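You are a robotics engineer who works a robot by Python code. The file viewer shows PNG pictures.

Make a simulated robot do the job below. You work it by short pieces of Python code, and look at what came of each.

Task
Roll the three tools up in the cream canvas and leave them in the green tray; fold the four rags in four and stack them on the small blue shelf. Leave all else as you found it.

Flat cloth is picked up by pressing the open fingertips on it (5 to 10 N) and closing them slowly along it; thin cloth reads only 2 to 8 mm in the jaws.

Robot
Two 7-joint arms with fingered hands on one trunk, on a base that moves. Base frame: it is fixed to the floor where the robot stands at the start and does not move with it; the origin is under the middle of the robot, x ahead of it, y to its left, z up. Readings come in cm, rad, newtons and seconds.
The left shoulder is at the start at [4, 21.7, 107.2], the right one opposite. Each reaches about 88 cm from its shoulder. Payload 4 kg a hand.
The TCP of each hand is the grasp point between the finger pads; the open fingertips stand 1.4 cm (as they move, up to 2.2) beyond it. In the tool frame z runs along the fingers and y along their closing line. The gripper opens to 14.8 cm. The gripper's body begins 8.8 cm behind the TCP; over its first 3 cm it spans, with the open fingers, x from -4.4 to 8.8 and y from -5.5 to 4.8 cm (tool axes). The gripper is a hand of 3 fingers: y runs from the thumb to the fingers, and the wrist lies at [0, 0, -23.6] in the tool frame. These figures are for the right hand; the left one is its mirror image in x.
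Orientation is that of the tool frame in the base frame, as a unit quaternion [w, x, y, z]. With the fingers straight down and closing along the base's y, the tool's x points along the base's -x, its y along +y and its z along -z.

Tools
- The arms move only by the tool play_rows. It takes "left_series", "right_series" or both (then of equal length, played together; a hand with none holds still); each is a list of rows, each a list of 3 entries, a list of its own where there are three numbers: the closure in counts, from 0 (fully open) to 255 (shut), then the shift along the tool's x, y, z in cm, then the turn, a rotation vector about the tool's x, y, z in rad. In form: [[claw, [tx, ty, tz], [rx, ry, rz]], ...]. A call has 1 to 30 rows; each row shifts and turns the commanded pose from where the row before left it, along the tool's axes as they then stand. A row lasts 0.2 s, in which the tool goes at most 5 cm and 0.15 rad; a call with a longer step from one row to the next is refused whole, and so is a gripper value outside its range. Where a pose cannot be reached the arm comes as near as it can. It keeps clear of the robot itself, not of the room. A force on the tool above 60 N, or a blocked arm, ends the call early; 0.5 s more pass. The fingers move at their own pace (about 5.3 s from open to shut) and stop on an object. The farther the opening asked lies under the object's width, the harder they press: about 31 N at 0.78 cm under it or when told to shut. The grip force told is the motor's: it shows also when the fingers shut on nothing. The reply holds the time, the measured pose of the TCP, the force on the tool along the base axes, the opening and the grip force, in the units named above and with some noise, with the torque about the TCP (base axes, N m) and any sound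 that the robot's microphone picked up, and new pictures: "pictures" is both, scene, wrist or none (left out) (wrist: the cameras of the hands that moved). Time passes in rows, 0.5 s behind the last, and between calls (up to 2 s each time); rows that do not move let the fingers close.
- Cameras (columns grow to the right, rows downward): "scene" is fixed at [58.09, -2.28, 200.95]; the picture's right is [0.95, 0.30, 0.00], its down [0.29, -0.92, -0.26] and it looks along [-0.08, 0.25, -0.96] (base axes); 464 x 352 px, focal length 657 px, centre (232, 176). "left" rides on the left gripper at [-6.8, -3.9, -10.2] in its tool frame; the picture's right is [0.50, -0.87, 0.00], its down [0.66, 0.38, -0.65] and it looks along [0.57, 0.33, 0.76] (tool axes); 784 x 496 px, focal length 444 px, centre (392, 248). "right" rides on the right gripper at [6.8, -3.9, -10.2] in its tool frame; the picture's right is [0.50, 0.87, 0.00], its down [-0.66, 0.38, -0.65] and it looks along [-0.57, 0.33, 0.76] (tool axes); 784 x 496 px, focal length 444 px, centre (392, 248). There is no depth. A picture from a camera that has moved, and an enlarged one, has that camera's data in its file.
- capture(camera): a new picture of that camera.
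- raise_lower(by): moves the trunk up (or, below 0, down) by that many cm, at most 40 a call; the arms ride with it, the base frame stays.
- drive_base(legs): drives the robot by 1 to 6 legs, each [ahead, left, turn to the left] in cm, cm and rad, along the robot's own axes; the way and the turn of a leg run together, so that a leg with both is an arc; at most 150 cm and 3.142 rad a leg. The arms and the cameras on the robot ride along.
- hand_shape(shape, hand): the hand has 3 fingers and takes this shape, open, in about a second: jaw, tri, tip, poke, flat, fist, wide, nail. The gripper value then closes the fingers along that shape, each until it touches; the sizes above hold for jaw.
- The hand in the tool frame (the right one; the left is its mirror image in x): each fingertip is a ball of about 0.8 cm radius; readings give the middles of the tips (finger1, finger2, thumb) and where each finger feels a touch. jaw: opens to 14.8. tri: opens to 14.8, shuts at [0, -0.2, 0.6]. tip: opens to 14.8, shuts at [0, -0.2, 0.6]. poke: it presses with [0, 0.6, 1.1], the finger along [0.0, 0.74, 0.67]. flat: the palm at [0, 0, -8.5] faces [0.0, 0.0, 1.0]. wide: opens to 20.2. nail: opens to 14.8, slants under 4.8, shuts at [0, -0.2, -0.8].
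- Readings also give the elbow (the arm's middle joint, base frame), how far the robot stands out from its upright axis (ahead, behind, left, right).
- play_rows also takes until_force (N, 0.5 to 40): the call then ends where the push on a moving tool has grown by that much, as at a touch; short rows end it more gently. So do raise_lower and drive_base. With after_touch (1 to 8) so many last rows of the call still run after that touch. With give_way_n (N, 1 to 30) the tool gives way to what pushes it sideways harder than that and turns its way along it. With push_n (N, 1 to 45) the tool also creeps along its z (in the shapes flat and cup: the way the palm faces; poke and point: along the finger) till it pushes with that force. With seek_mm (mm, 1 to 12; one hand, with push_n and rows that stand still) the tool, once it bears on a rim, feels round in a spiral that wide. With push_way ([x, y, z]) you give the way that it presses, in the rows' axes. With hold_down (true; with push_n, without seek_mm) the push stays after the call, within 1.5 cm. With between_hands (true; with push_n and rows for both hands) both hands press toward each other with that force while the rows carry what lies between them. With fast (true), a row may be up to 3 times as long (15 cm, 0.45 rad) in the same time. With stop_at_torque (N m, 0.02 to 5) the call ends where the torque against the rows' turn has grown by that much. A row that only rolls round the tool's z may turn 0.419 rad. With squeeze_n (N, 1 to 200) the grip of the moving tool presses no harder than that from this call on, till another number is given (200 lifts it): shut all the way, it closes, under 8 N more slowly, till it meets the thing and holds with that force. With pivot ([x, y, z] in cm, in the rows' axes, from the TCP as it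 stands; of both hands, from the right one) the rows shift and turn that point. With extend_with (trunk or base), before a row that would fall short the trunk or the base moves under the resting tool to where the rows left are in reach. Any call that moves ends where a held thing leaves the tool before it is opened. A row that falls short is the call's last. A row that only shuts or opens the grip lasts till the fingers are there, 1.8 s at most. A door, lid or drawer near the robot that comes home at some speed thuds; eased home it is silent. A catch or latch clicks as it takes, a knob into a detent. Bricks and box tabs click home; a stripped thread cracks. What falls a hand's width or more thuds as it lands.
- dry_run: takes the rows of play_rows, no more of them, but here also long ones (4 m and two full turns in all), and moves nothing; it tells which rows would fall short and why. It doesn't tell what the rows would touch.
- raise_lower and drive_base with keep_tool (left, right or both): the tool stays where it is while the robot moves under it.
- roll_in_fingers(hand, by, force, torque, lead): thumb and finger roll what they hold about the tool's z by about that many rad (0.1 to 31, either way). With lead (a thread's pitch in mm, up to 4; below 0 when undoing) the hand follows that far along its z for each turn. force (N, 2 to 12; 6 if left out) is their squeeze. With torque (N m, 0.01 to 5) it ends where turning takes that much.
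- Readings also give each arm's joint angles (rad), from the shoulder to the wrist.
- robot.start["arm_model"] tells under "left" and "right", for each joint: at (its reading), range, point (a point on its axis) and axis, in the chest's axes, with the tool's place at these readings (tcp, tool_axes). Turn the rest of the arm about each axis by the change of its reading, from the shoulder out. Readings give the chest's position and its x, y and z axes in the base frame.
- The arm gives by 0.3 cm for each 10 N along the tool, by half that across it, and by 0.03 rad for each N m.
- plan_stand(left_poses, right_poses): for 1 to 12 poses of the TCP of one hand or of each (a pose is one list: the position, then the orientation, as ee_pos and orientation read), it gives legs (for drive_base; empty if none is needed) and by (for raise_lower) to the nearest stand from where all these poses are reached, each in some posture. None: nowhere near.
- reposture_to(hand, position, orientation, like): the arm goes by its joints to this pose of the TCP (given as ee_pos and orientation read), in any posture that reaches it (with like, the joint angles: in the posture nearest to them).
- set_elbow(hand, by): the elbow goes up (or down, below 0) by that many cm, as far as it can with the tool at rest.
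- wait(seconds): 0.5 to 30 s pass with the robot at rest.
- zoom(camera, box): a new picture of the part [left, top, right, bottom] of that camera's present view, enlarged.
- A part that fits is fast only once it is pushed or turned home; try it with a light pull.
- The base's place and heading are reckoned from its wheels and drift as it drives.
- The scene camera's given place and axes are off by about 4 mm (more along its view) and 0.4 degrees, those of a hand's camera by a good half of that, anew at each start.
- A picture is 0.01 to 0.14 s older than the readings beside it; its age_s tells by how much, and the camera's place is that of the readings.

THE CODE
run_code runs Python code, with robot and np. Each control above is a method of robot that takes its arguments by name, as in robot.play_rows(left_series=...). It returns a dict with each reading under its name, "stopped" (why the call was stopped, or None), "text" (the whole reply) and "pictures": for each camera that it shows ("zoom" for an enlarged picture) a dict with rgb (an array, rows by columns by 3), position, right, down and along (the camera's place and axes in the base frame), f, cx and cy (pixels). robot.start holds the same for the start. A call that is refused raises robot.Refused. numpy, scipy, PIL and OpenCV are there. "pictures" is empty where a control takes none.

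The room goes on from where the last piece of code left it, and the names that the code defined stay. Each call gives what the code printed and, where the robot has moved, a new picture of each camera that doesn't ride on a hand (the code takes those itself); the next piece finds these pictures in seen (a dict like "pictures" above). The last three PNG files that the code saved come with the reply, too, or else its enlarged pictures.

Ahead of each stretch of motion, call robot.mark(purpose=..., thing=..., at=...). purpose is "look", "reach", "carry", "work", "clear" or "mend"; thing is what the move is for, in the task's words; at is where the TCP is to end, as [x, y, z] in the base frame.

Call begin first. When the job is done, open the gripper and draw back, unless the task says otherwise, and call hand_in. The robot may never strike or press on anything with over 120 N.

Request:
begin()

```text
The code runs in /workdir/runs/start0.
time: 0.0
left_ee_pos: [42.95, 45.62, 97.97]
left_orientation: [-0.001, 0.0, 1.0, 0.0]
left_ft_force: [0.0, 0.0, 0.0]
left_moment: [0.0, 0.0, 0.0]
left_opening: 14.79
left_finger_force: 0.0
left_shape: jaw
left_fingertips: [[-7.1, 4.08, 0.56], [7.05, 4.08, 0.63], [0.07, -8.2, 0.56]]
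left_joint angles: [1.658, -0.131, 1.197, 1.695, 0.433, 2.52, 2.107]
left_elbow: [40.3, 19.7, 111.5]
right_ee_pos: [38.26, 1.69, 102.71]
right_orientation: [-0.001, 0.001, 1.0, 0.0]
right_ft_force: [0.0, 0.0, 0.0]
right_moment: [0.0, 0.0, 0.0]
right_opening: 14.79
right_finger_force: 0.1
right_shape: jaw
right_fingertips: [[7.12, 4.06, 0.61], [-7.03, 4.16, 0.64], [0.02, -8.2, 0.57]]
right_joint angles: [1.892, 0.182, -1.316, 1.796, -1.991, 2.244, 2.466]
right_elbow: [38.3, -25.4, 119.4]
trunk travel left (down, up): [-24.1, 26.4]
robot x, y, heading: [0.28, 0.39, 0.002]
stands out: [52.0, 28.0, 52.0, 31.0]
chest position: [0.51, 0.09, 107.1]
chest axes: [[1.0, 0.0, -0.0048], [0.0, 1.0, -0.0009], [0.0048, 0.0009, 1.0]]
at 0 s; pictures: scene
```

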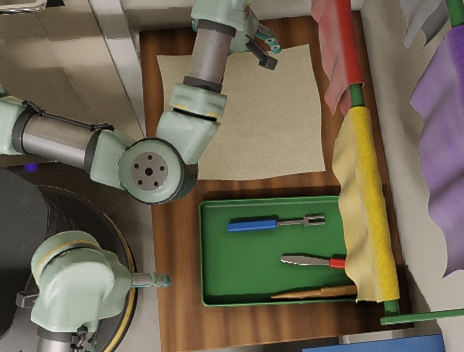

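```python
from PIL import Image
import json
print(robot.start.keys())
for k,v in robot.start.items():
    if k not in('pictures','text'): print(k, v)
def save(p,name,scale=1):
    im=Image.fromarray(p['rgb'])
    if scale!=1: im=im.resize((int(im.width*scale),int(im.height*scale)),Image.LANCZOS)
    im.save(name)
P={}
for c in ['scene','left','right']:
    r=robot.capture(camera=c)
    p=r['pictures'][c]; P[c]=p
    print(c,{k:v for k,v in p.items() if k!='rgb'})
    save(p,c+'0.png',2 if c=='scene' else 1.4)
```

```text
dict_keys(['stopped', 'text', 'time', 'left_ee_pos', 'left_orientation', 'left_ft_force', 'left_moment', 'left_opening', 'left_finger_force', 'left_shape', 'left_fingertips', 'left_joint angles', 'left_elbow', 'right_ee_pos', 'right_orientation', 'right_ft_force', 'right_moment', 'right_opening', 'right_finger_force', 'right_shape', 'right_fingertips', 'right_joint angles', 'right_elbow', 'trunk travel left (down, up)', 'robot x, y, heading', 'stands out', 'chest position', 'chest axes', 'pictures', 'arm_model'])
stopped None
time 0.0
left_ee_pos [42.95, 45.62, 97.97]
left_orientation [-0.001, 0.0, 1.0, 0.0]
left_ft_force [0.0, 0.0, 0.0]
left_moment [0.0, 0.0, 0.0]
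left_opening 14.79
left_finger_force 0.0
left_shape jaw
left_fingertips [[-7.1, 4.08, 0.56], [7.05, 4.08, 0.63], [0.07, -8.2, 0.56]]
left_joint angles [1.658, -0.131, 1.197, 1.695, 0.433, 2.52, 2.107]
left_elbow [40.3, 19.7, 111.5]
right_ee_pos [38.26, 1.69, 102.71]
right_orientation [-0.001, 0.001, 1.0, 0.0]
right_ft_force [0.0, 0.0, 0.0]
right_moment [0.0, 0.0, 0.0]
right_opening 14.79
right_finger_force 0.1
right_shape jaw
right_fingertips [[7.12, 4.06, 0.61], [-7.03, 4.16, 0.64], [0.02, -8.2, 0.57]]
right_joint angles [1.892, 0.182, -1.316, 1.796, -1.991, 2.244, 2.466]
right_elbow [38.3, -25.4, 119.4]
trunk travel left (down, up) [-24.1, 26.4]
robot x, y, heading [0.28, 0.39, 0.002]
stands out [52.0, 28.0, 52.0, 31.0]
chest position [0.51, 0.09, 107.1]
chest axes [[1.0, 0.0, -0.0048], [0.0, 1.0, -0.0009], [0.0048, 0.0009, 1.0]]
arm_model {'left': {'at': [1.65824, -0.1309, 1.19782, 1.69454, 0.43302, 2.51973, 2.10749], 'range': [[-1.15192, 2.96706], [-0.40143, 2.56563], [-2.56563, 2.56563], [0.03491, 2.51327], [-2.86234, 2.86234], [-2.86234, 2.86234], [-3.00197, 3.00197]], 'point': [[3.49, 14.55, 0.11], [3.49, 21.56, 0.12], [14.31, 20.13, 1.12], [39.81, 19.57, 4.58], [42.48, 27.8, 8.19], [41.82, 45.41, 15.01], [41.86, 45.42, 9.51]], 'axis': [[0.0, -1.0, -0.0009], [-0.0921, -0.0009, 0.9958], [-0.9872, 0.1306, -0.0912], [-0.1331, -0.3621, 0.9226], [0.035, -0.932, -0.3608], [-0.447, -0.7451, 0.495], [-0.0085, -0.0019, 1.0]], 'slides': [False, False, False, False, False, False, False], 'tcp': [42.01, 45.45, -8.56], 'tool_axes': [[-1.0, 0.0001, -0.0085], [0.0001, 1.0, 0.0019], [0.0085, 0.0019, -1.0]]}, 'right': {'at': [1.89159, 0.18221, -1.31633, 1.79559, -1.99107, 2.24432, 2.46563], 'range': [[-1.15192, 2.96706], [-0.40143, 2.56563], [-2.56563, 2.56563], [0.03491, 2.51327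], [-2.86234, 2.86234], [-2.86234, 2.86234], [-3.00197, 3.00197]], 'point': [[3.49, -14.73, 0.09], [3.49, -21.75, 0.08], [13.7, -23.74, 3.52], [37.78, -25.51, 12.45], [39.46, -16.8, 15.51], [37.12, 1.48, 19.62], [37.15, 1.49, 14.12]], 'axis': [[0.0, -1.0, -0.0009], [0.3198, 0.0008, -0.9475], [0.9318, -0.1814, 0.3144], [-0.3527, -0.2484, 0.9022], [-0.1243, 0.968, 0.2179], [-0.6707, 0.5441, -0.5041], [0.007, 0.0014, -1.0]], 'slides': [False, False, False, False, False, False, False], 'tcp': [37.28, 1.51, -3.94], 'tool_axes': [[-1.0, 0.0024, -0.007], [0.0024, 1.0, 0.0014], [0.007, 0.0014, -1.0]]}}
scene {'position': array([ 58.09,  -2.28, 200.95]), 'right': array([0.9543, 0.2987, 0.    ]), 'down': array([ 0.2882, -0.9208, -0.2629]), 'along': array([-0.0785,  0.2509, -0.9648]), 'f': 656.8, 'cx': 232.0, 'cy': 176.0, 'age_s': 0.047}
left {'position': array([ 49.71,  41.78, 108.09]), 'right': array([-5.013e-01, -8.653e-01,  1.000e-04]), 'down': array([-0.6537,  0.3788,  0.6552]), 'along': array([-0.567 ,  0.3284, -0.7555]), 'f': 443.9, 'cx': 392.0, 'cy': 248.0, 'age_s': 0.031}
right {'position': array([ 31.47,  -2.27, 112.92]), 'right': array([-0.4965,  0.868 ,  0.0018]), 'down': array([0.6587, 0.3755, 0.6519]), 'along': array([ 0.5652,  0.3249, -0.7583]), 'f': 443.9, 'cx': 392.0, 'cy': 248.0, 'age_s': 0.048}
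at 0 s; pictures: scene0.png, left0.png, right0.png
```

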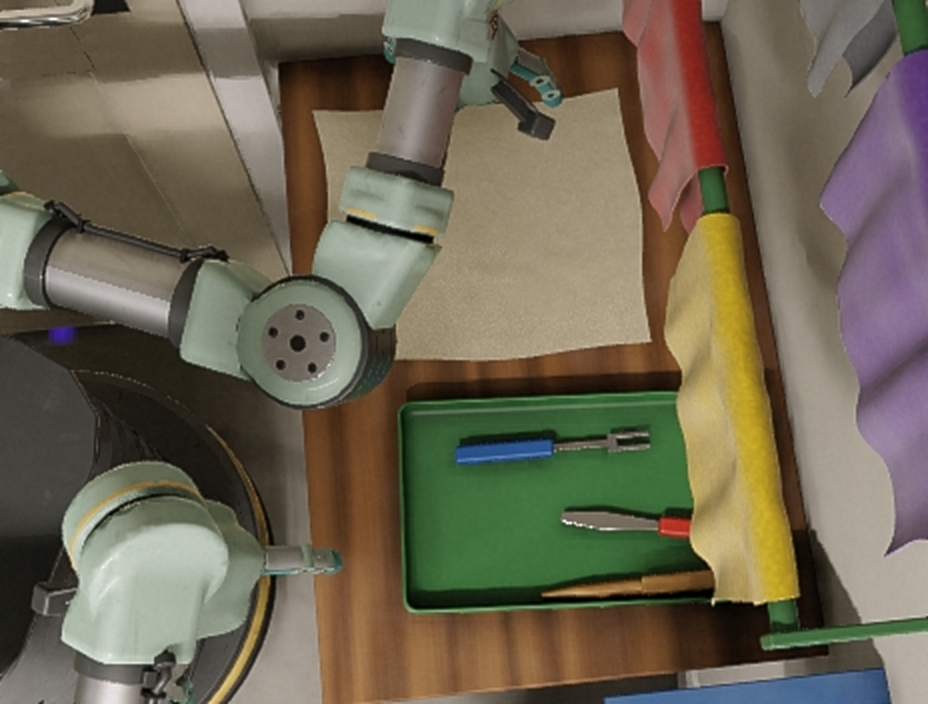

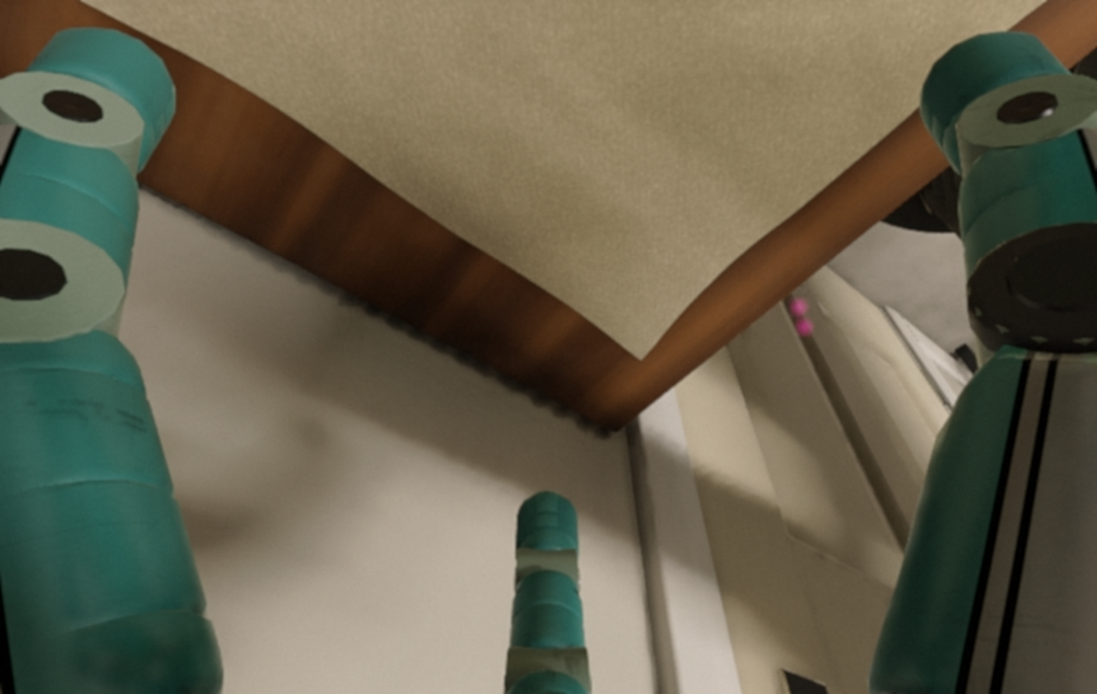

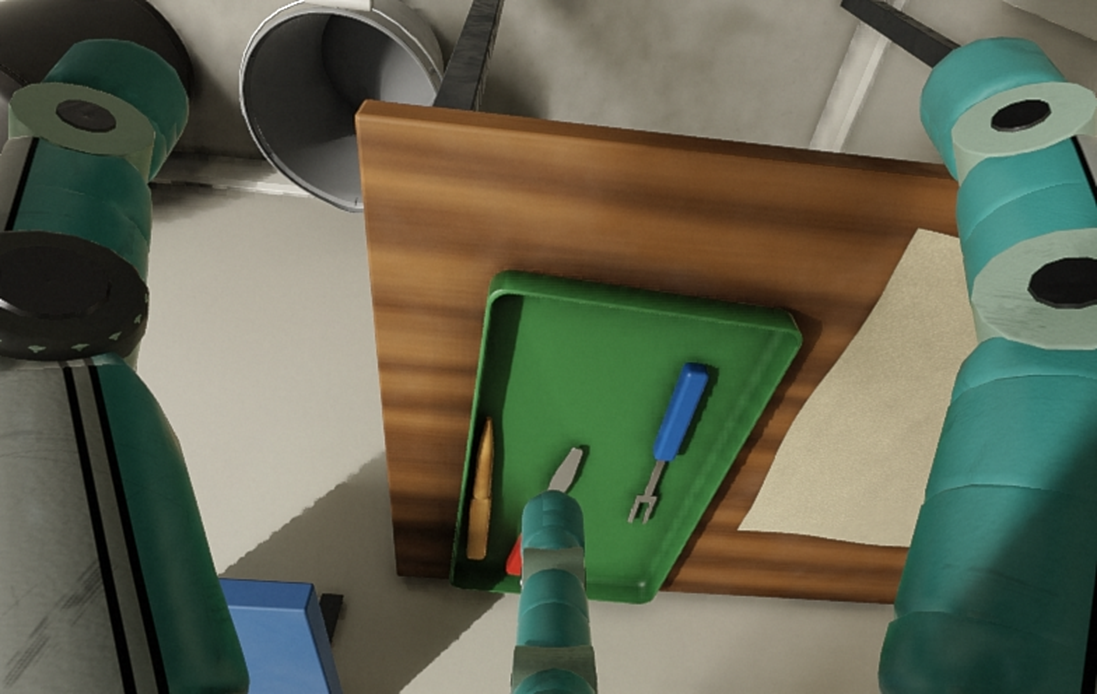

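```python
def ray(p,u,v):
    d=np.array(p['along'])+np.array(p['right'])*(u-p['cx'])/p['f']+np.array(p['down'])*(v-p['cy'])/p['f']
    return np.array(p['position'],float),d/np.linalg.norm(d)
def onz(p,u,v,z):
    o,d=ray(p,u,v); return o+d*(z-o[2])/d[2]
def tri(*obs):
    A=np.zeros((3,3));b=np.zeros(3);R=[]
    for p,u,v in obs:
        o,d=ray(p,u,v);M=np.eye(3)-np.outer(d,d);A+=M;b+=M@o;R.append((o,M))
    x=np.linalg.solve(A,b)
    return x.round(2),[round(float(np.linalg.norm(M@(x-o))),2) for o,M in R]
def proj(p,X):
    d=np.array(X,float)-np.array(p['position']);z=d@np.array(p['along'])
    return np.array([p['cx']+p['f']*(d@np.array(p['right']))/z,p['cy']+p['f']*(d@np.array(p['down']))/z])
def zoom(cam,box,name=None):
    r=robot.zoom(camera=cam,box=box);p=r['pictures']['zoom']
    if name: save(p,name)
    return p
Z1=zoom('scene',[180,180,420,352],'z1.png');print(Z1['rgb'].shape,{k:v for k,v in Z1.items() if k!='rgb'})
Z2=zoom('scene',[130,0,370,200],'z2.png')
Z3=zoom('scene',[290,0,464,352],'z3.png')
```

```text
(352, 464, 3) {'position': array([ 58.09,  -2.28, 200.95]), 'right': array([0.9543, 0.2987, 0.    ]), 'down': array([ 0.2882, -0.9208, -0.2629]), 'along': array([-0.0785,  0.2509, -0.9648]), 'f': 1269.9, 'cx': 100.5, 'cy': 11.7, 'age_s': 0.047}
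at 0 s; pictures: z1.png, z2.png, z3.png
```

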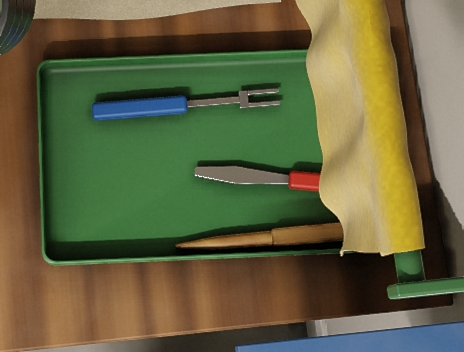

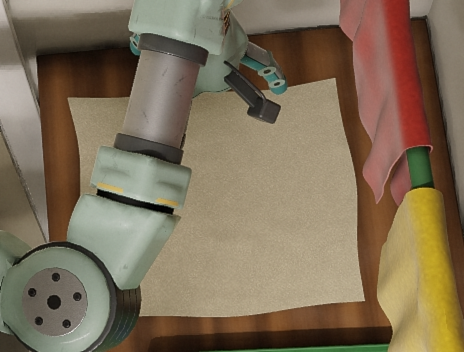

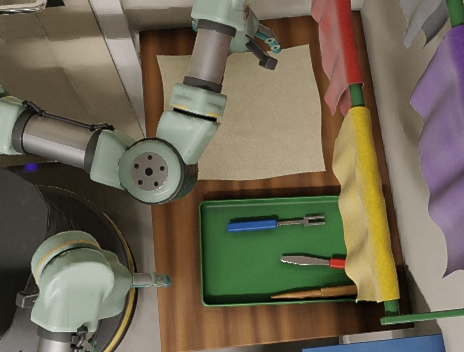

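```python
S,L,R=P['scene'],P['left'],P['right']
print('canvas far right',tri((S,651/2,342/2),(R,738/1.4,529/1.4)))
print('canvas near left',tri((S,313/2,110/2),(L,642/1.4,360/1.4)))
print('blue end',tri((S,457/2,455/2),(R,695/1.4,366/1.4)))
print('dibber tip',tri((S,542/2,596/2),(R,490/1.4,418/1.4)))
print('red tip',tri((S,562/2,517/2),(R,579/1.4,448/1.4)))
print('fork tip',tri((S,650/2,438/2),(R,638/1.4,521/1.4)))
print('tray nl',tri((S,402/2,405/2),(R,795/1.4,315/1.4)))
print('tray nr',tri((S,408/2,608/2),(R,497/1.4,275/1.4)))
print('table near left',tri((S,278/2,62/2),(L,615/1.4,433/1.4)))
print('table far right',tri((S,829/2,655/2),(R,397/1.4,574/1.4)))
print('shelf',tri((S,882/2,670/2),(R,333/1.4,690/1.4)),tri((S,605/2,698/2),(R,310/1.4,583/1.4)))
Zr1=zoom('right',[300,170,600,450],'z1.png')
Zr2=zoom('right',[120,360,340,496],'z2.png')
Zs=zoom('scene',[280,290,464,352],'z3.png')
```

```text
canvas far right (array([64.58, 35.16, 82.18]), [0.48, 0.48])
canvas near left (array([26.44, 48.67, 81.41]), [0.54, 0.54])
blue end (array([50.56, 19.2 , 83.13]), [0.38, 0.38])
dibber tip (array([61.6 ,  9.62, 83.06]), [0.58, 0.58])
red tip (array([61.27, 16.8 , 83.09]), [0.52, 0.52])
fork tip (array([66.91, 26.11, 82.98]), [0.47, 0.47])
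tray nl (array([44.33, 22.08, 82.95]), [0.3, 0.3])
tray nr (array([50.66,  4.9 , 82.84]), [0.37, 0.37])
table near left (array([21.43, 52.71, 81.36]), [0.61, 0.61])
table far right (array([87.48, 12.34, 81.48]), [0.48, 0.48])
shelf (array([89.44, 10.33, 91.89]), [0.45, 0.45]) (array([68.36,  2.26, 94.17]), [0.37, 0.37])
at 0 s; pictures: z1.png, z2.png, z3.png
```

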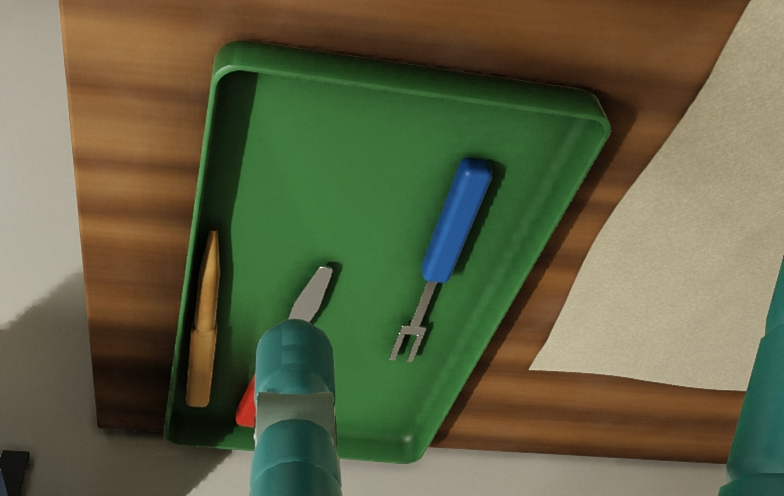

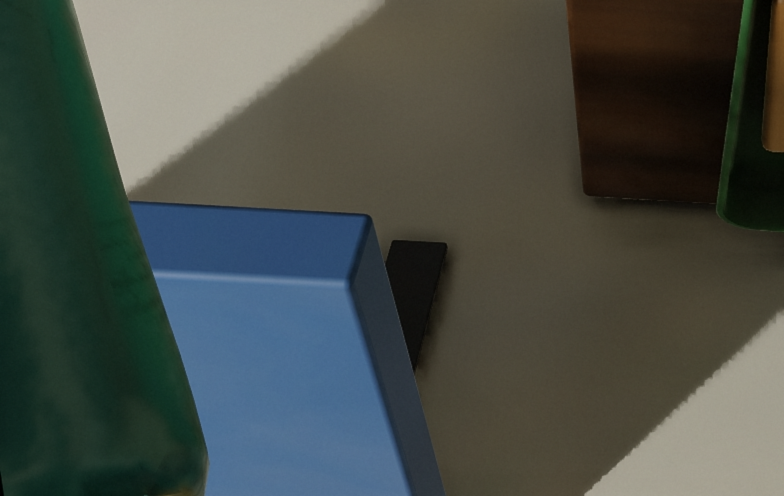

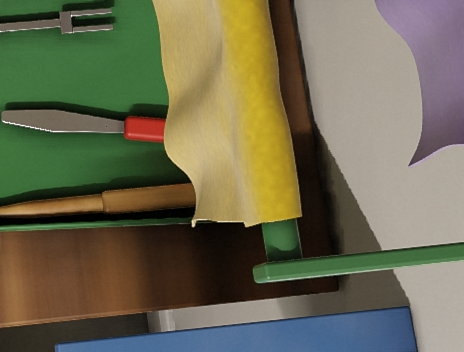

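```python
np.set_printoptions(precision=2,suppress=True)
ZT=81.5
for n,(u,v) in dict(tNL=(278,62),tFL=(720,20),tFR=(829,655),tfront=(324,700),tright=(420,695),cNL=(313,110),cFL=(617,88),cFR=(651,342),cR=(400,360)).items():
    print(n,onz(S,u/2,v/2,ZT))
for n,(u,v) in dict(tNR=(357,112),tNRb=(364,102),tFR=(397,574),tfront=(950,175),cNR=(918,229),cFR=(738,529),tback=(890,602)).items():
    print(n,onz(R,u/1.4,v/1.4,ZT))
for n,(u,v) in dict(a=(495,293),b=(800,335),c=(648,600),d=(452,583)).items():
    print('tray',n,onz(R,u/1.4,v/1.4,84))
```

```text
tNL [21.57 51.98 81.5 ]
tFL [62.7  69.77 81.5 ]
tFR [87.58 11.87 81.5 ]
tfront [46.1  -5.15 81.5 ]
tright [54.02 -2.23 81.5 ]
cNL [26.64 48.06 81.5 ]
cFL [54.78 59.38 81.5 ]
cFR [64.93 34.99 81.5 ]
cR [42.86 26.24 81.5 ]
tNR [46.13 -4.93 81.5 ]
tNRb [45.48 -4.79 81.5 ]
tFR [87.38 12.81 81.5 ]
tfront [33.55 23.9  81.5 ]
cNR [36.64 25.15 81.5 ]
cFR [65.09 36.46 81.5 ]
tback [67.55 58.99 81.5 ]
tray a [51.01  5.43 84.  ]
tray b [44.67 22.82 84.  ]
tray c [75.71 33.89 84.  ]
tray d [81.96 16.52 84.  ]
at 0 s; pictures: none, as the robot has not moved
```

```python
TH=np.radians(23.0); O=np.array([45.8,-4.9,0]); 
RT=np.array([[np.cos(TH),-np.sin(TH),0],[np.sin(TH),np.cos(TH),0],[0,0,1]])
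def toT(X): return RT.T@(np.array(X,float)-O)
def frT(X): return RT@np.array(X,float)+O
for z in [100,110,120,130,140,150]:
    print(z,'low',toT(onz(S,356,95,z)),toT(onz(S,392,307,z)),'br',toT(onz(S,382,321,z)),toT(onz(S,464,313,z)),'up',toT(onz(S,456,12,z)))
print(toT(S['position']),toT([0.28,0.39,0]))
def big(cam,box,name,s=2):
    p=zoom(cam,box); save(p,name,s); return p
Za=big('scene',[300,0,464,124],'z1.png')
Zb=big('scene',[300,100,464,224],'z2.png')
Zc=big('scene',[300,228,464,352],'z3.png')
```

```text
100 low [ 36.73  36.76 100.  ] [ 37.08   2.2  100.  ] br [ 35.25   0.3  100.  ] [ 47.74   0.26 100.  ] up [ 55.98  50.15 100.  ]
110 low [ 34.31  32.88 110.  ] [ 34.63   1.75 110.  ] br [ 32.98   0.04 110.  ] [ 44.23  -0.   110.  ] up [ 51.66  44.95 110.  ]
120 low [ 31.9  29.  120. ] [ 32.18   1.29 120.  ] br [ 30.71  -0.23 120.  ] [ 40.73  -0.27 120.  ] up [ 47.34  39.74 120.  ]
130 low [ 29.48  25.12 130.  ] [ 29.73   0.84 130.  ] br [ 28.44  -0.5  130.  ] [ 37.22  -0.53 130.  ] up [ 43.01  34.54 130.  ]
140 low [ 27.07  21.24 140.  ] [ 27.28   0.38 140.  ] br [ 26.17  -0.76 140.  ] [ 33.71  -0.79 140.  ] up [ 38.69  29.33 140.  ]
150 low [ 24.65  17.37 150.  ] [ 24.83  -0.07 150.  ] br [ 23.9   -1.03 150.  ] [ 30.2   -1.05 150.  ] up [ 34.37  24.13 150.  ]
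[ 12.34  -2.39 200.95] [-39.83  22.66   0.  ]
at 0 s; pictures: z1.png, z2.png, z3.png
```

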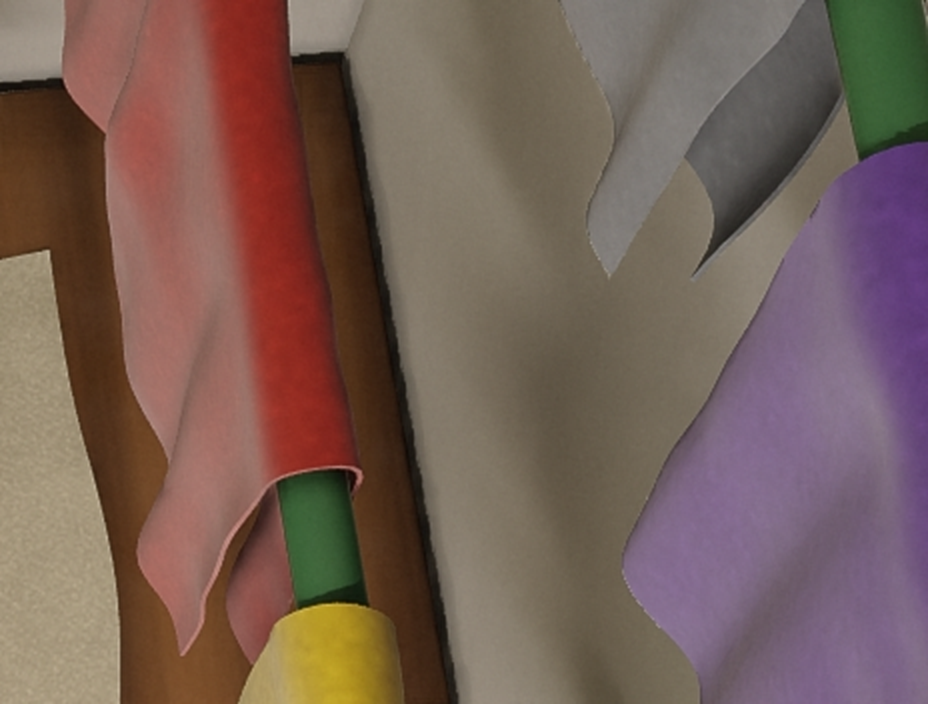

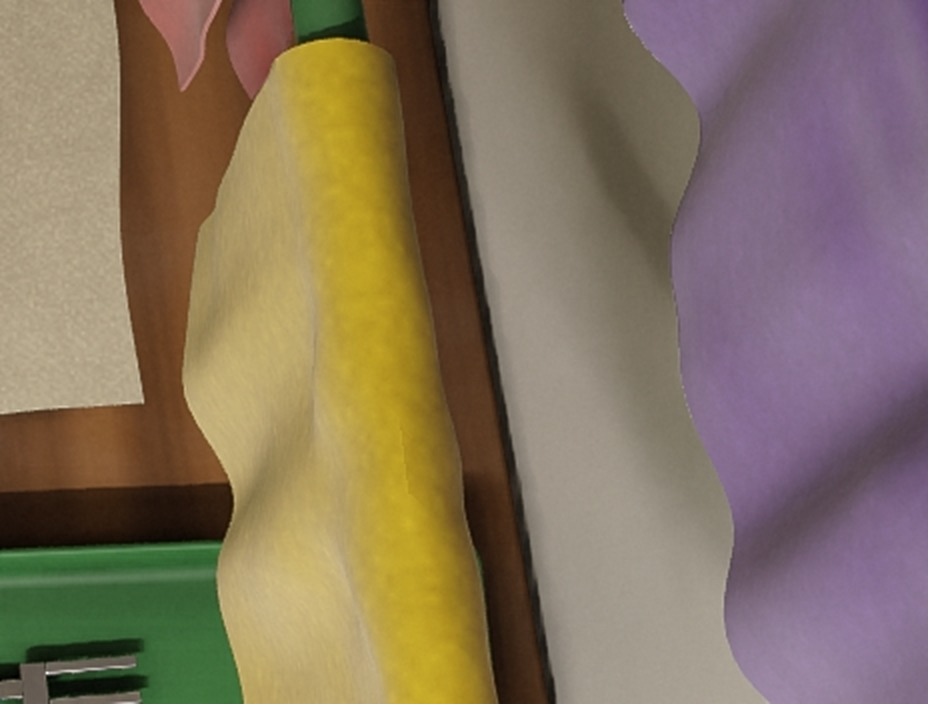

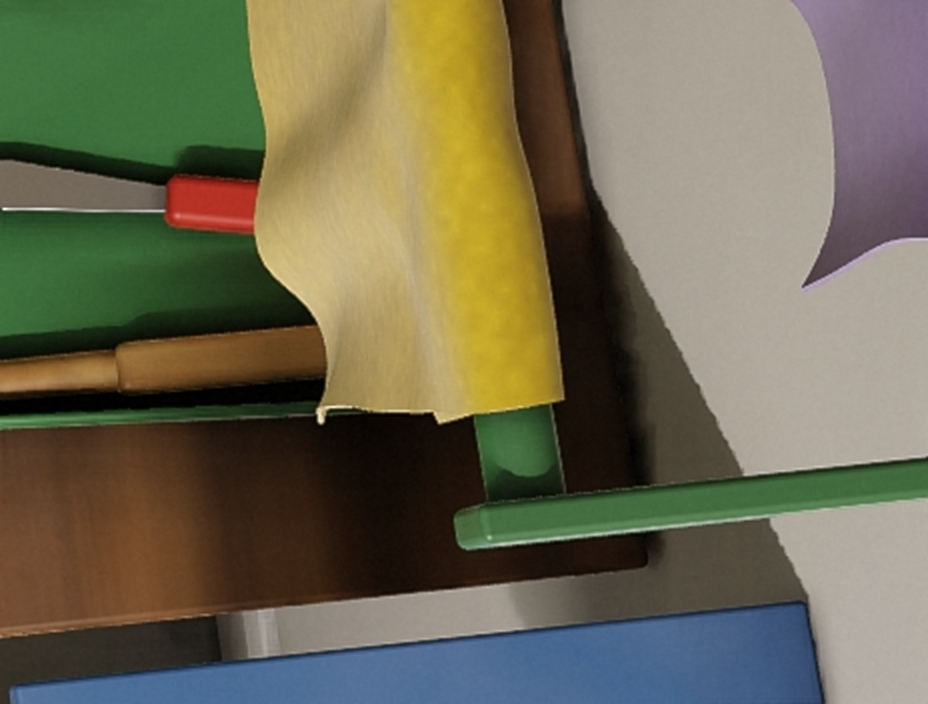

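```python
from scipy.spatial.transform import Rotation as Rot, Slerp
AM=robot.start['arm_model']
def q2R(q): return Rot.from_quat([q[1],q[2],q[3],q[0]]).as_matrix()
def R2q(R): 
    q=Rot.from_matrix(R).as_quat(); return [float(q[3]),float(q[0]),float(q[1]),float(q[2])]
def fk(h,q):
    m=AM[h];R=np.eye(3);t=np.zeros(3);pts=[];axs=[]
    for i in range(7):
        p=np.array(m['point'][i]);a=np.array(m['axis'][i]);a=a/np.linalg.norm(a)
        pts.append(R@p+t);axs.append(R@a)
        Ri=Rot.from_rotvec(a*(q[i]-m['at'][i])).as_matrix()
        t=R@(p-Ri@p)+t;R=R@Ri
    return R@np.array(m['tcp'])+t,R@np.array(m['tool_axes']).T,np.array(pts),np.array(axs)
for h in['left','right']:
    p,R_,pts,axs=fk(h,[0,0,0,0,0,0,0]);print(h,p,'\n',R_,'\n',pts,'\n',axs)
r=robot.dry_run(right_series=[[0,[-10,10,10],[0,0,0]]]);print(r)
r=robot.dry_run(right_series=[[0,[-10,10,10],[0,0,0]],[0,[-30,20,0],[0,0,0]]]);print(r)
```

```text
left [  3.9   21.64 -87.75] 
 [[-0.  1.  0.]
 [ 1. -0.  0.]
 [ 0.  0. -1.]] 
 [[  3.49  14.55   0.11]
 [  3.49  21.56   0.12]
 [  3.55  21.57 -10.84]
 [  6.68  21.59 -36.39]
 [  3.71  21.61 -45.29]
 [  3.8   21.62 -64.18]
 [  3.82  21.62 -69.68]] 
 [[ 0.   -1.   -0.  ]
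 [ 1.   -0.    0.  ]
 [-0.   -0.    1.  ]
 [ 0.   -1.   -0.  ]
 [-0.   -0.    1.  ]
 [-0.   -0.87  0.5 ]
 [-0.   -0.    1.  ]]
right [  3.91 -21.68 -87.77] 
 [[-0.  1.  0.]
 [ 1.  0.  0.]
 [ 0.  0. -1.]] 
 [[  3.49 -14.73   0.09]
 [  3.49 -21.75   0.08]
 [  3.53 -21.74 -10.87]
 [  6.67 -21.72 -36.42]
 [  3.71 -21.71 -45.33]
 [  3.81 -21.69 -64.21]
 [  3.84 -21.69 -69.71]] 
 [[ 0.   -1.   -0.  ]
 [-1.   -0.   -0.  ]
 [ 0.    0.   -1.  ]
 [-0.   -1.   -0.  ]
 [ 0.    0.   -1.  ]
 [ 0.   -0.87 -0.5 ]
 [ 0.    0.   -1.  ]]
{'stopped': None, 'text': 'every row is in reach\nright fingertips at the last pose, as now bent (base frame): [[41.1, 15.7, 92.2], [55.3, 15.7, 92.2], [48.1, 3.4, 92.2]]', 'every row is in reach': '', 'right fingertips at the last pose, as now bent (base frame)': [[41.1, 15.7, 92.2], [55.3, 15.7, 92.2], [48.1, 3.4, 92.2]], 'pictures': {}}
{'stopped': None, 'text': 'right hand would fall short: row 2 (row 2: joint 2 at its end (1 is at the shoulder); short by 28.1 cm and 0.0 rad; no clear posture reaches the last pose from here; it does with the base 31.8 cm ahead and 31.8 to the left; with extend_with the robot looks for a place from which the rows are in reach)\nright fingertips at the last pose, as now bent (base frame): [[71.1, 35.6, 92.2], [85.3, 35.6, 92.2], [78.2, 23.3, 92.2]]', 'right hand would fall short': 'row 2 (row 2: joint 2 at its end (1 is at the shoulder); short by 28.1 cm and 0.0 rad; no clear posture reaches the last pose from here; it does with the base 31.8 cm ahead and 31.8 to the left; with extend_with the robot looks for a place from which the rows are in reach)', 'right fingertips at the last pose, as now bent (base frame)': [[71.1, 35.6, 92.2], [85.3, 35.6, 92.2], [78.2, 23.3, 92.2]], 'pictures': {}}
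at 0 s; pictures: scene
```

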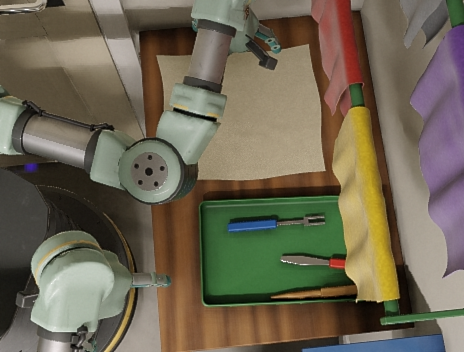

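```python
Za=big('scene',[0,120,200,352],'z1.png')
Zb=big('right',[0,0,784,200],'z2.png',1.4)
Zc=big('left',[440,100,784,496],'z3.png',1.2)
```

```text
at 0 s; pictures: z1.png, z2.png, z3.png
```

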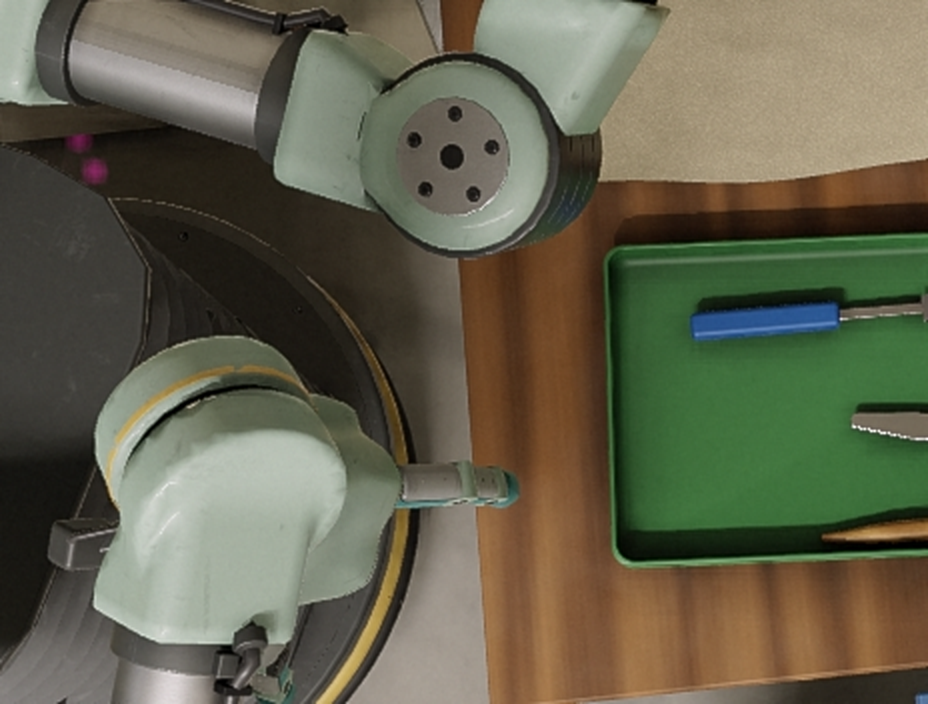

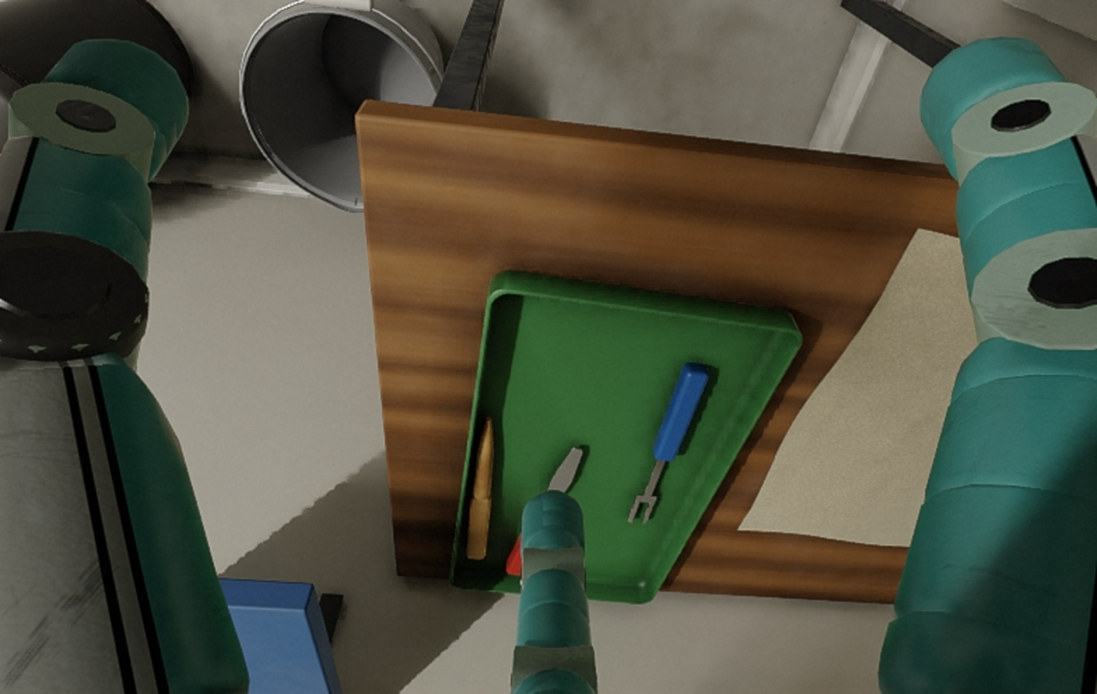

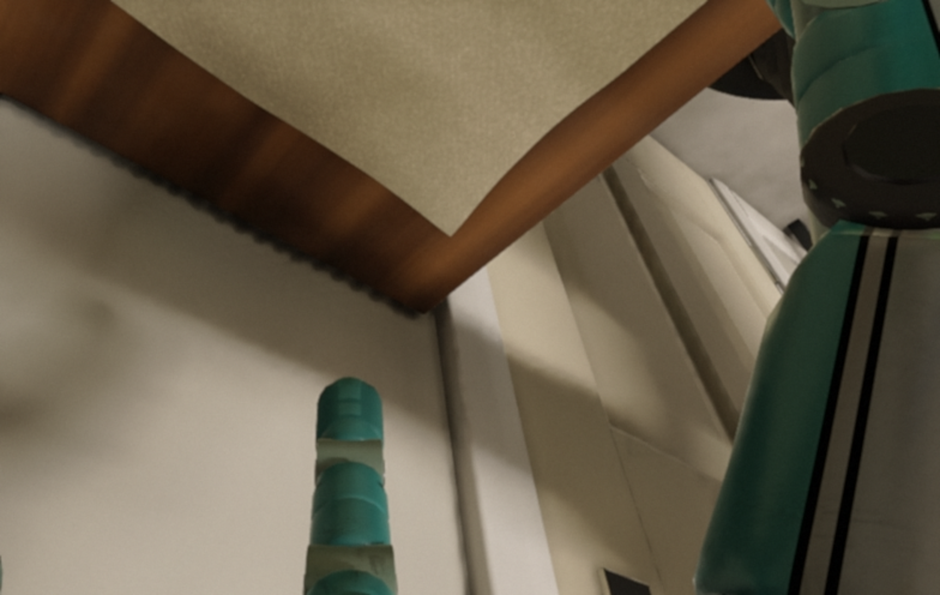

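```python
for z in [50,60,70,80,90,100]:
    print(z,[onz(Za,u/2,v/2,z)[:2] for u,v in[(0,143),(110,198),(147,268),(140,360),(60,560),(20,640),(0,660)]])
for z in [90,95,100,105,110]:
    print('handle',z,toT(onz(S,44,8,z)),toT(onz(S,2,12,z)))
# door frame on floor / wall
for z in [60,81.5,100]:
    print('frame',z,toT(onz(S,110,30,z)),toT(onz(S,137,40,z)))
print(toT(onz(S,110,190,0)))
Za=big('scene',[0,0,160,120],'z1.png')
```

```text
50 [array([-7.78, 22.51]), array([ 2.16, 20.94]), array([ 6.99, 16.58]), array([9.13, 9.71]), array([ 9.01, -6.11]), array([  8.4 , -12.38]), array([  7.54, -14.15])]
60 [array([-3.42, 20.87]), array([ 5.87, 19.4 ]), array([10.37, 15.33]), array([12.37,  8.91]), array([12.26, -5.86]), array([ 11.69, -11.71]), array([ 10.89, -13.37])]
70 [array([ 0.95, 19.23]), array([ 9.57, 17.86]), array([13.76, 14.08]), array([15.62,  8.12]), array([15.51, -5.6 ]), array([ 14.98, -11.05]), array([ 14.24, -12.58])]
80 [array([ 5.31, 17.58]), array([13.28, 16.32]), array([17.14, 12.83]), array([18.86,  7.32]), array([18.76, -5.35]), array([ 18.27, -10.38]), array([ 17.59, -11.79])]
90 [array([ 9.67, 15.94]), array([16.98, 14.78]), array([20.53, 11.58]), array([22.1 ,  6.53]), array([22.01, -5.09]), array([21.56, -9.71]), array([ 20.94, -11.01])]
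100 [array([14.04, 14.3 ]), array([20.69, 13.25]), array([23.91, 10.33]), array([25.35,  5.74]), array([25.26, -4.84]), array([24.86, -9.04]), array([ 24.29, -10.22])]
handle 90 [-16.7   63.78  90.  ] [-24.57  63.71  90.  ]
handle 95 [-15.39  60.79  95.  ] [-22.91  60.73  95.  ]
handle 100 [-14.08  57.81 100.  ] [-21.25  57.75 100.  ]
handle 105 [-12.77  54.83 105.  ] [-19.58  54.77 105.  ]
handle 110 [-11.47  51.85 110.  ] [-17.92  51.79 110.  ]
frame 60 [-9.13 74.32 60.  ] [-2.93 71.09 60.  ]
frame 81.5 [-5.86 62.62 81.5 ] [-0.6  59.88 81.5 ]
frame 100 [ -3.04  52.55 100.  ] [  1.4   50.24 100.  ]
[-21.02  51.32   0.  ]
at 0 s; pictures: z1.png
```

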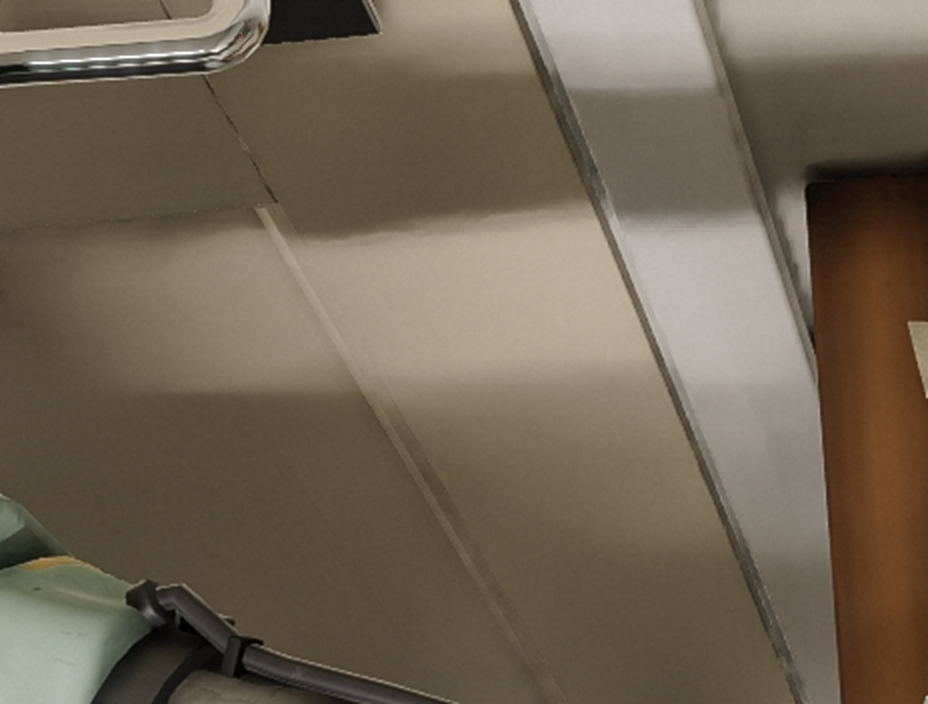

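```python
from scipy.optimize import least_squares
def Rz(a): return Rot.from_rotvec([0,0,a]).as_matrix()
def ori(yaw,tilt=0,side=0):
    """table-frame tool orientation: fingers down, tool y at angle yaw(deg) from +u; tilt: fingers lean toward +u; side: fingers lean toward +v"""
    y=np.array([np.cos(np.radians(yaw)),np.sin(np.radians(yaw)),0]);z=np.array([0,0,-1.]);x=np.cross(y,z)
    return Rot.from_rotvec([np.radians(side),0,0]).as_matrix()@Rot.from_rotvec([0,-np.radians(tilt),0]).as_matrix()@np.column_stack([x,y,z])
_A={h:(np.array(AM[h]['point']),np.array([np.array(a)/np.linalg.norm(a) for a in AM[h]['axis']]),np.array(AM[h]['at']),np.array(AM[h]['tcp']),np.array(AM[h]['tool_axes']).T,np.array(AM[h]['range'])) for h in AM}
def rod(a,t):
    K=np.array([[0,-a[2],a[1]],[a[2],0,-a[0]],[-a[1],a[0],0]]);return np.eye(3)+np.sin(t)*K+(1-np.cos(t))*K@K
def fk(h,q):
    Pp,Aa,at,tcp,ta,_=_A[h];R=np.eye(3);t=np.zeros(3);pts=np.zeros((7,3));axs=np.zeros((7,3))
    for i in range(7):
        pts[i]=R@Pp[i]+t;axs[i]=R@Aa[i];Ri=rod(Aa[i],q[i]-at[i]);t=R@(Pp[i]-Ri@Pp[i])+t;R=R@Ri
    return R@tcp+t,R@ta,pts,axs
def ik(h,p,Rt,q0,qpref=None,it=60):
    q=np.array(q0,float);rg=_A[h][5]
    for k in range(it):
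        pp,RR,pts,axs=fk(h,q)
        e=np.r_[p-pp,30*Rot.from_matrix(Rt@RR.T).as_rotvec()]
        J=np.vstack([np.cross(axs,pp-pts).T,30*axs.T])
        Ji=J.T@np.linalg.inv(J@J.T+1.0*np.eye(6));dq=Ji@e
        if qpref is not None and k<it-15: dq+=0.2*(np.eye(7)-Ji@J)@(np.array(qpref)-q)
        m=np.abs(dq).max()
        if m>0.3:dq*=0.3/m
        q=np.clip(q+dq,rg[:,0]+0.02,rg[:,1]-0.02)
        if np.linalg.norm(e)<0.02 and (qpref is None or k>=it-15):break
    return q,np.linalg.norm(e),pts
def chestT(u,v,hd,z): return np.array([u,v,z]),Rz(hd)
def ikT(h,X,Rt,ch,q0,qpref=None):
    c,Rc=ch;q,e,pts=ik(h,Rc.T@(np.array(X,float)-c),Rc.T@Rt,q0,qpref);return q,e,(Rc@pts.T).T+c
def sols(h,X,Rt,ch,n=40,seed=0):
    rng=np.random.default_rng(seed);rg=_A[h][5];out=[]
    for i in range(n):
        q,e,pts=ikT(h,X,Rt,ch,rng.uniform(rg[:,0],rg[:,1]))
        if e<0.1: out.append((q,pts))
    return out
ch=chestT(-27,25,0.12,128)
for h,X,yaw in[('left',(4.5,51,82),0),('left',(4.5,51,82),180),('left',(32,51,82),0),('left',(32,51,82),180),('right',(32,35,82),0),('right',(32,35,82),180),('right',(4.5,35,82),0),('right',(4.5,35,82),180),('right',(19.5,20,83),90)]:
    s=sols(h,X,ori(yaw),ch);s.sort(key=lambda a:abs(a[0][2]))
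    print(h,X,yaw,len(s))
    for q,pts in s[:4]: print('   ',q,pts[3])
```

```text
left (4.5, 51, 82) 0 15
    [ 0.16  0.4  -0.36  2.09  1.77 -2.84  1.73] [-19.36  60.9   94.96]
    [ 0.16  0.4  -0.36  2.09  1.77 -2.84  1.73] [-19.36  60.91  94.96]
    [ 0.16  0.4  -0.36  2.09  1.77 -2.84  1.73] [-19.36  60.91  94.96]
    [ 0.33  0.64 -0.7   2.09  1.6  -2.34  1.64] [-16.58  68.5  100.15]
left (4.5, 51, 82) 180 9
    [ 0.16  0.4  -0.36  2.09  1.77 -2.84 -1.41] [-19.37  60.91  94.96]
    [ 0.25  0.56 -0.57  2.09  1.64 -2.5  -1.49] [-17.82  66.01  98.01]
    [ 0.67  0.82 -1.21  2.09 -2.84  1.89  0.43] [-11.69  73.67 107.77]
    [ 0.67  0.83 -1.21  2.09 -2.84  1.89  0.43] [-11.66  73.69 107.81]
left (32, 51, 82) 0 12
    [ 0.89 -0.05 -0.01  0.71  0.62 -1.96  0.56] [  4.23  48.81 107.67]
    [ 0.9  -0.12  0.24  0.71  0.37 -1.94  0.45] [  4.5   46.78 107.97]
    [ 0.9   0.04 -0.27  0.71  0.87 -1.94  0.66] [  4.17  51.03 107.91]
    [ 1.01  0.2  -0.92  0.71 -2.84  1.76  2.85] [  4.9   55.51 110.63]
left (32, 51, 82) 180 14
    [ 0.89 -0.1   0.17  0.71  2.32  1.95 -0.79] [  4.37  47.35 107.78]
    [ 0.9  -0.12  0.22  0.71  2.27  1.94 -0.8 ] [  4.45  46.93 107.9 ]
    [ 0.94  0.12 -0.55  0.71  1.1  -1.88 -2.41] [  4.32  53.21 108.73]
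    [ 0.98  0.17 -0.76  0.71  1.27 -1.82 -2.37] [  4.62  54.64 109.75]
right (32, 35, 82) 0 0
right (32, 35, 82) 180 0
right (4.5, 35, 82) 0 15
    [ 0.12 -0.37 -0.57  1.76  1.6   2.84  2.49] [-16.15  19.3   95.21]
    [ 0.12 -0.37 -0.57  1.76  1.6   2.84  2.49] [-16.13  19.27  95.2 ]
    [ 0.37 -0.1  -0.92  1.76  1.54 -2.84  2.43] [-6.88 11.7  95.17]
    [ 0.37 -0.1  -0.92  1.76  1.55 -2.84  2.43] [-6.76 11.63 95.21]
right (4.5, 35, 82) 180 10
    [ 0.12 -0.37 -0.57  1.76  1.6   2.84 -0.65] [-16.16  19.3   95.21]
    [ 0.12 -0.37 -0.57  1.76  1.6   2.84 -0.65] [-16.16  19.3   95.21]
    [ 0.37 -0.1  -0.92  1.76  1.55 -2.84 -0.71] [-6.78 11.63 95.2 ]
    [ 0.38 -0.09 -0.93  1.76  1.55 -2.83 -0.71] [-6.52 11.47 95.27]
right (19.5, 20, 83) 90 9
    [ 0.38 -0.35  0.05  1.65  0.76 -2.69 -0.39] [-6.79 17.87 97.33]
    [ 0.38 -0.24 -0.07  1.65  1.67  2.81  0.5 ] [-6.01 14.75 96.45]
    [ 0.38 -0.24 -0.07  1.65  1.67  2.81  0.5 ] [-6.01 14.75 96.45]
    [ 0.45  0.03 -0.41  1.65  1.47 -2.81  0.26] [-2.59  6.21 96.45]
at 0 s; pictures: none, as the robot has not moved
```

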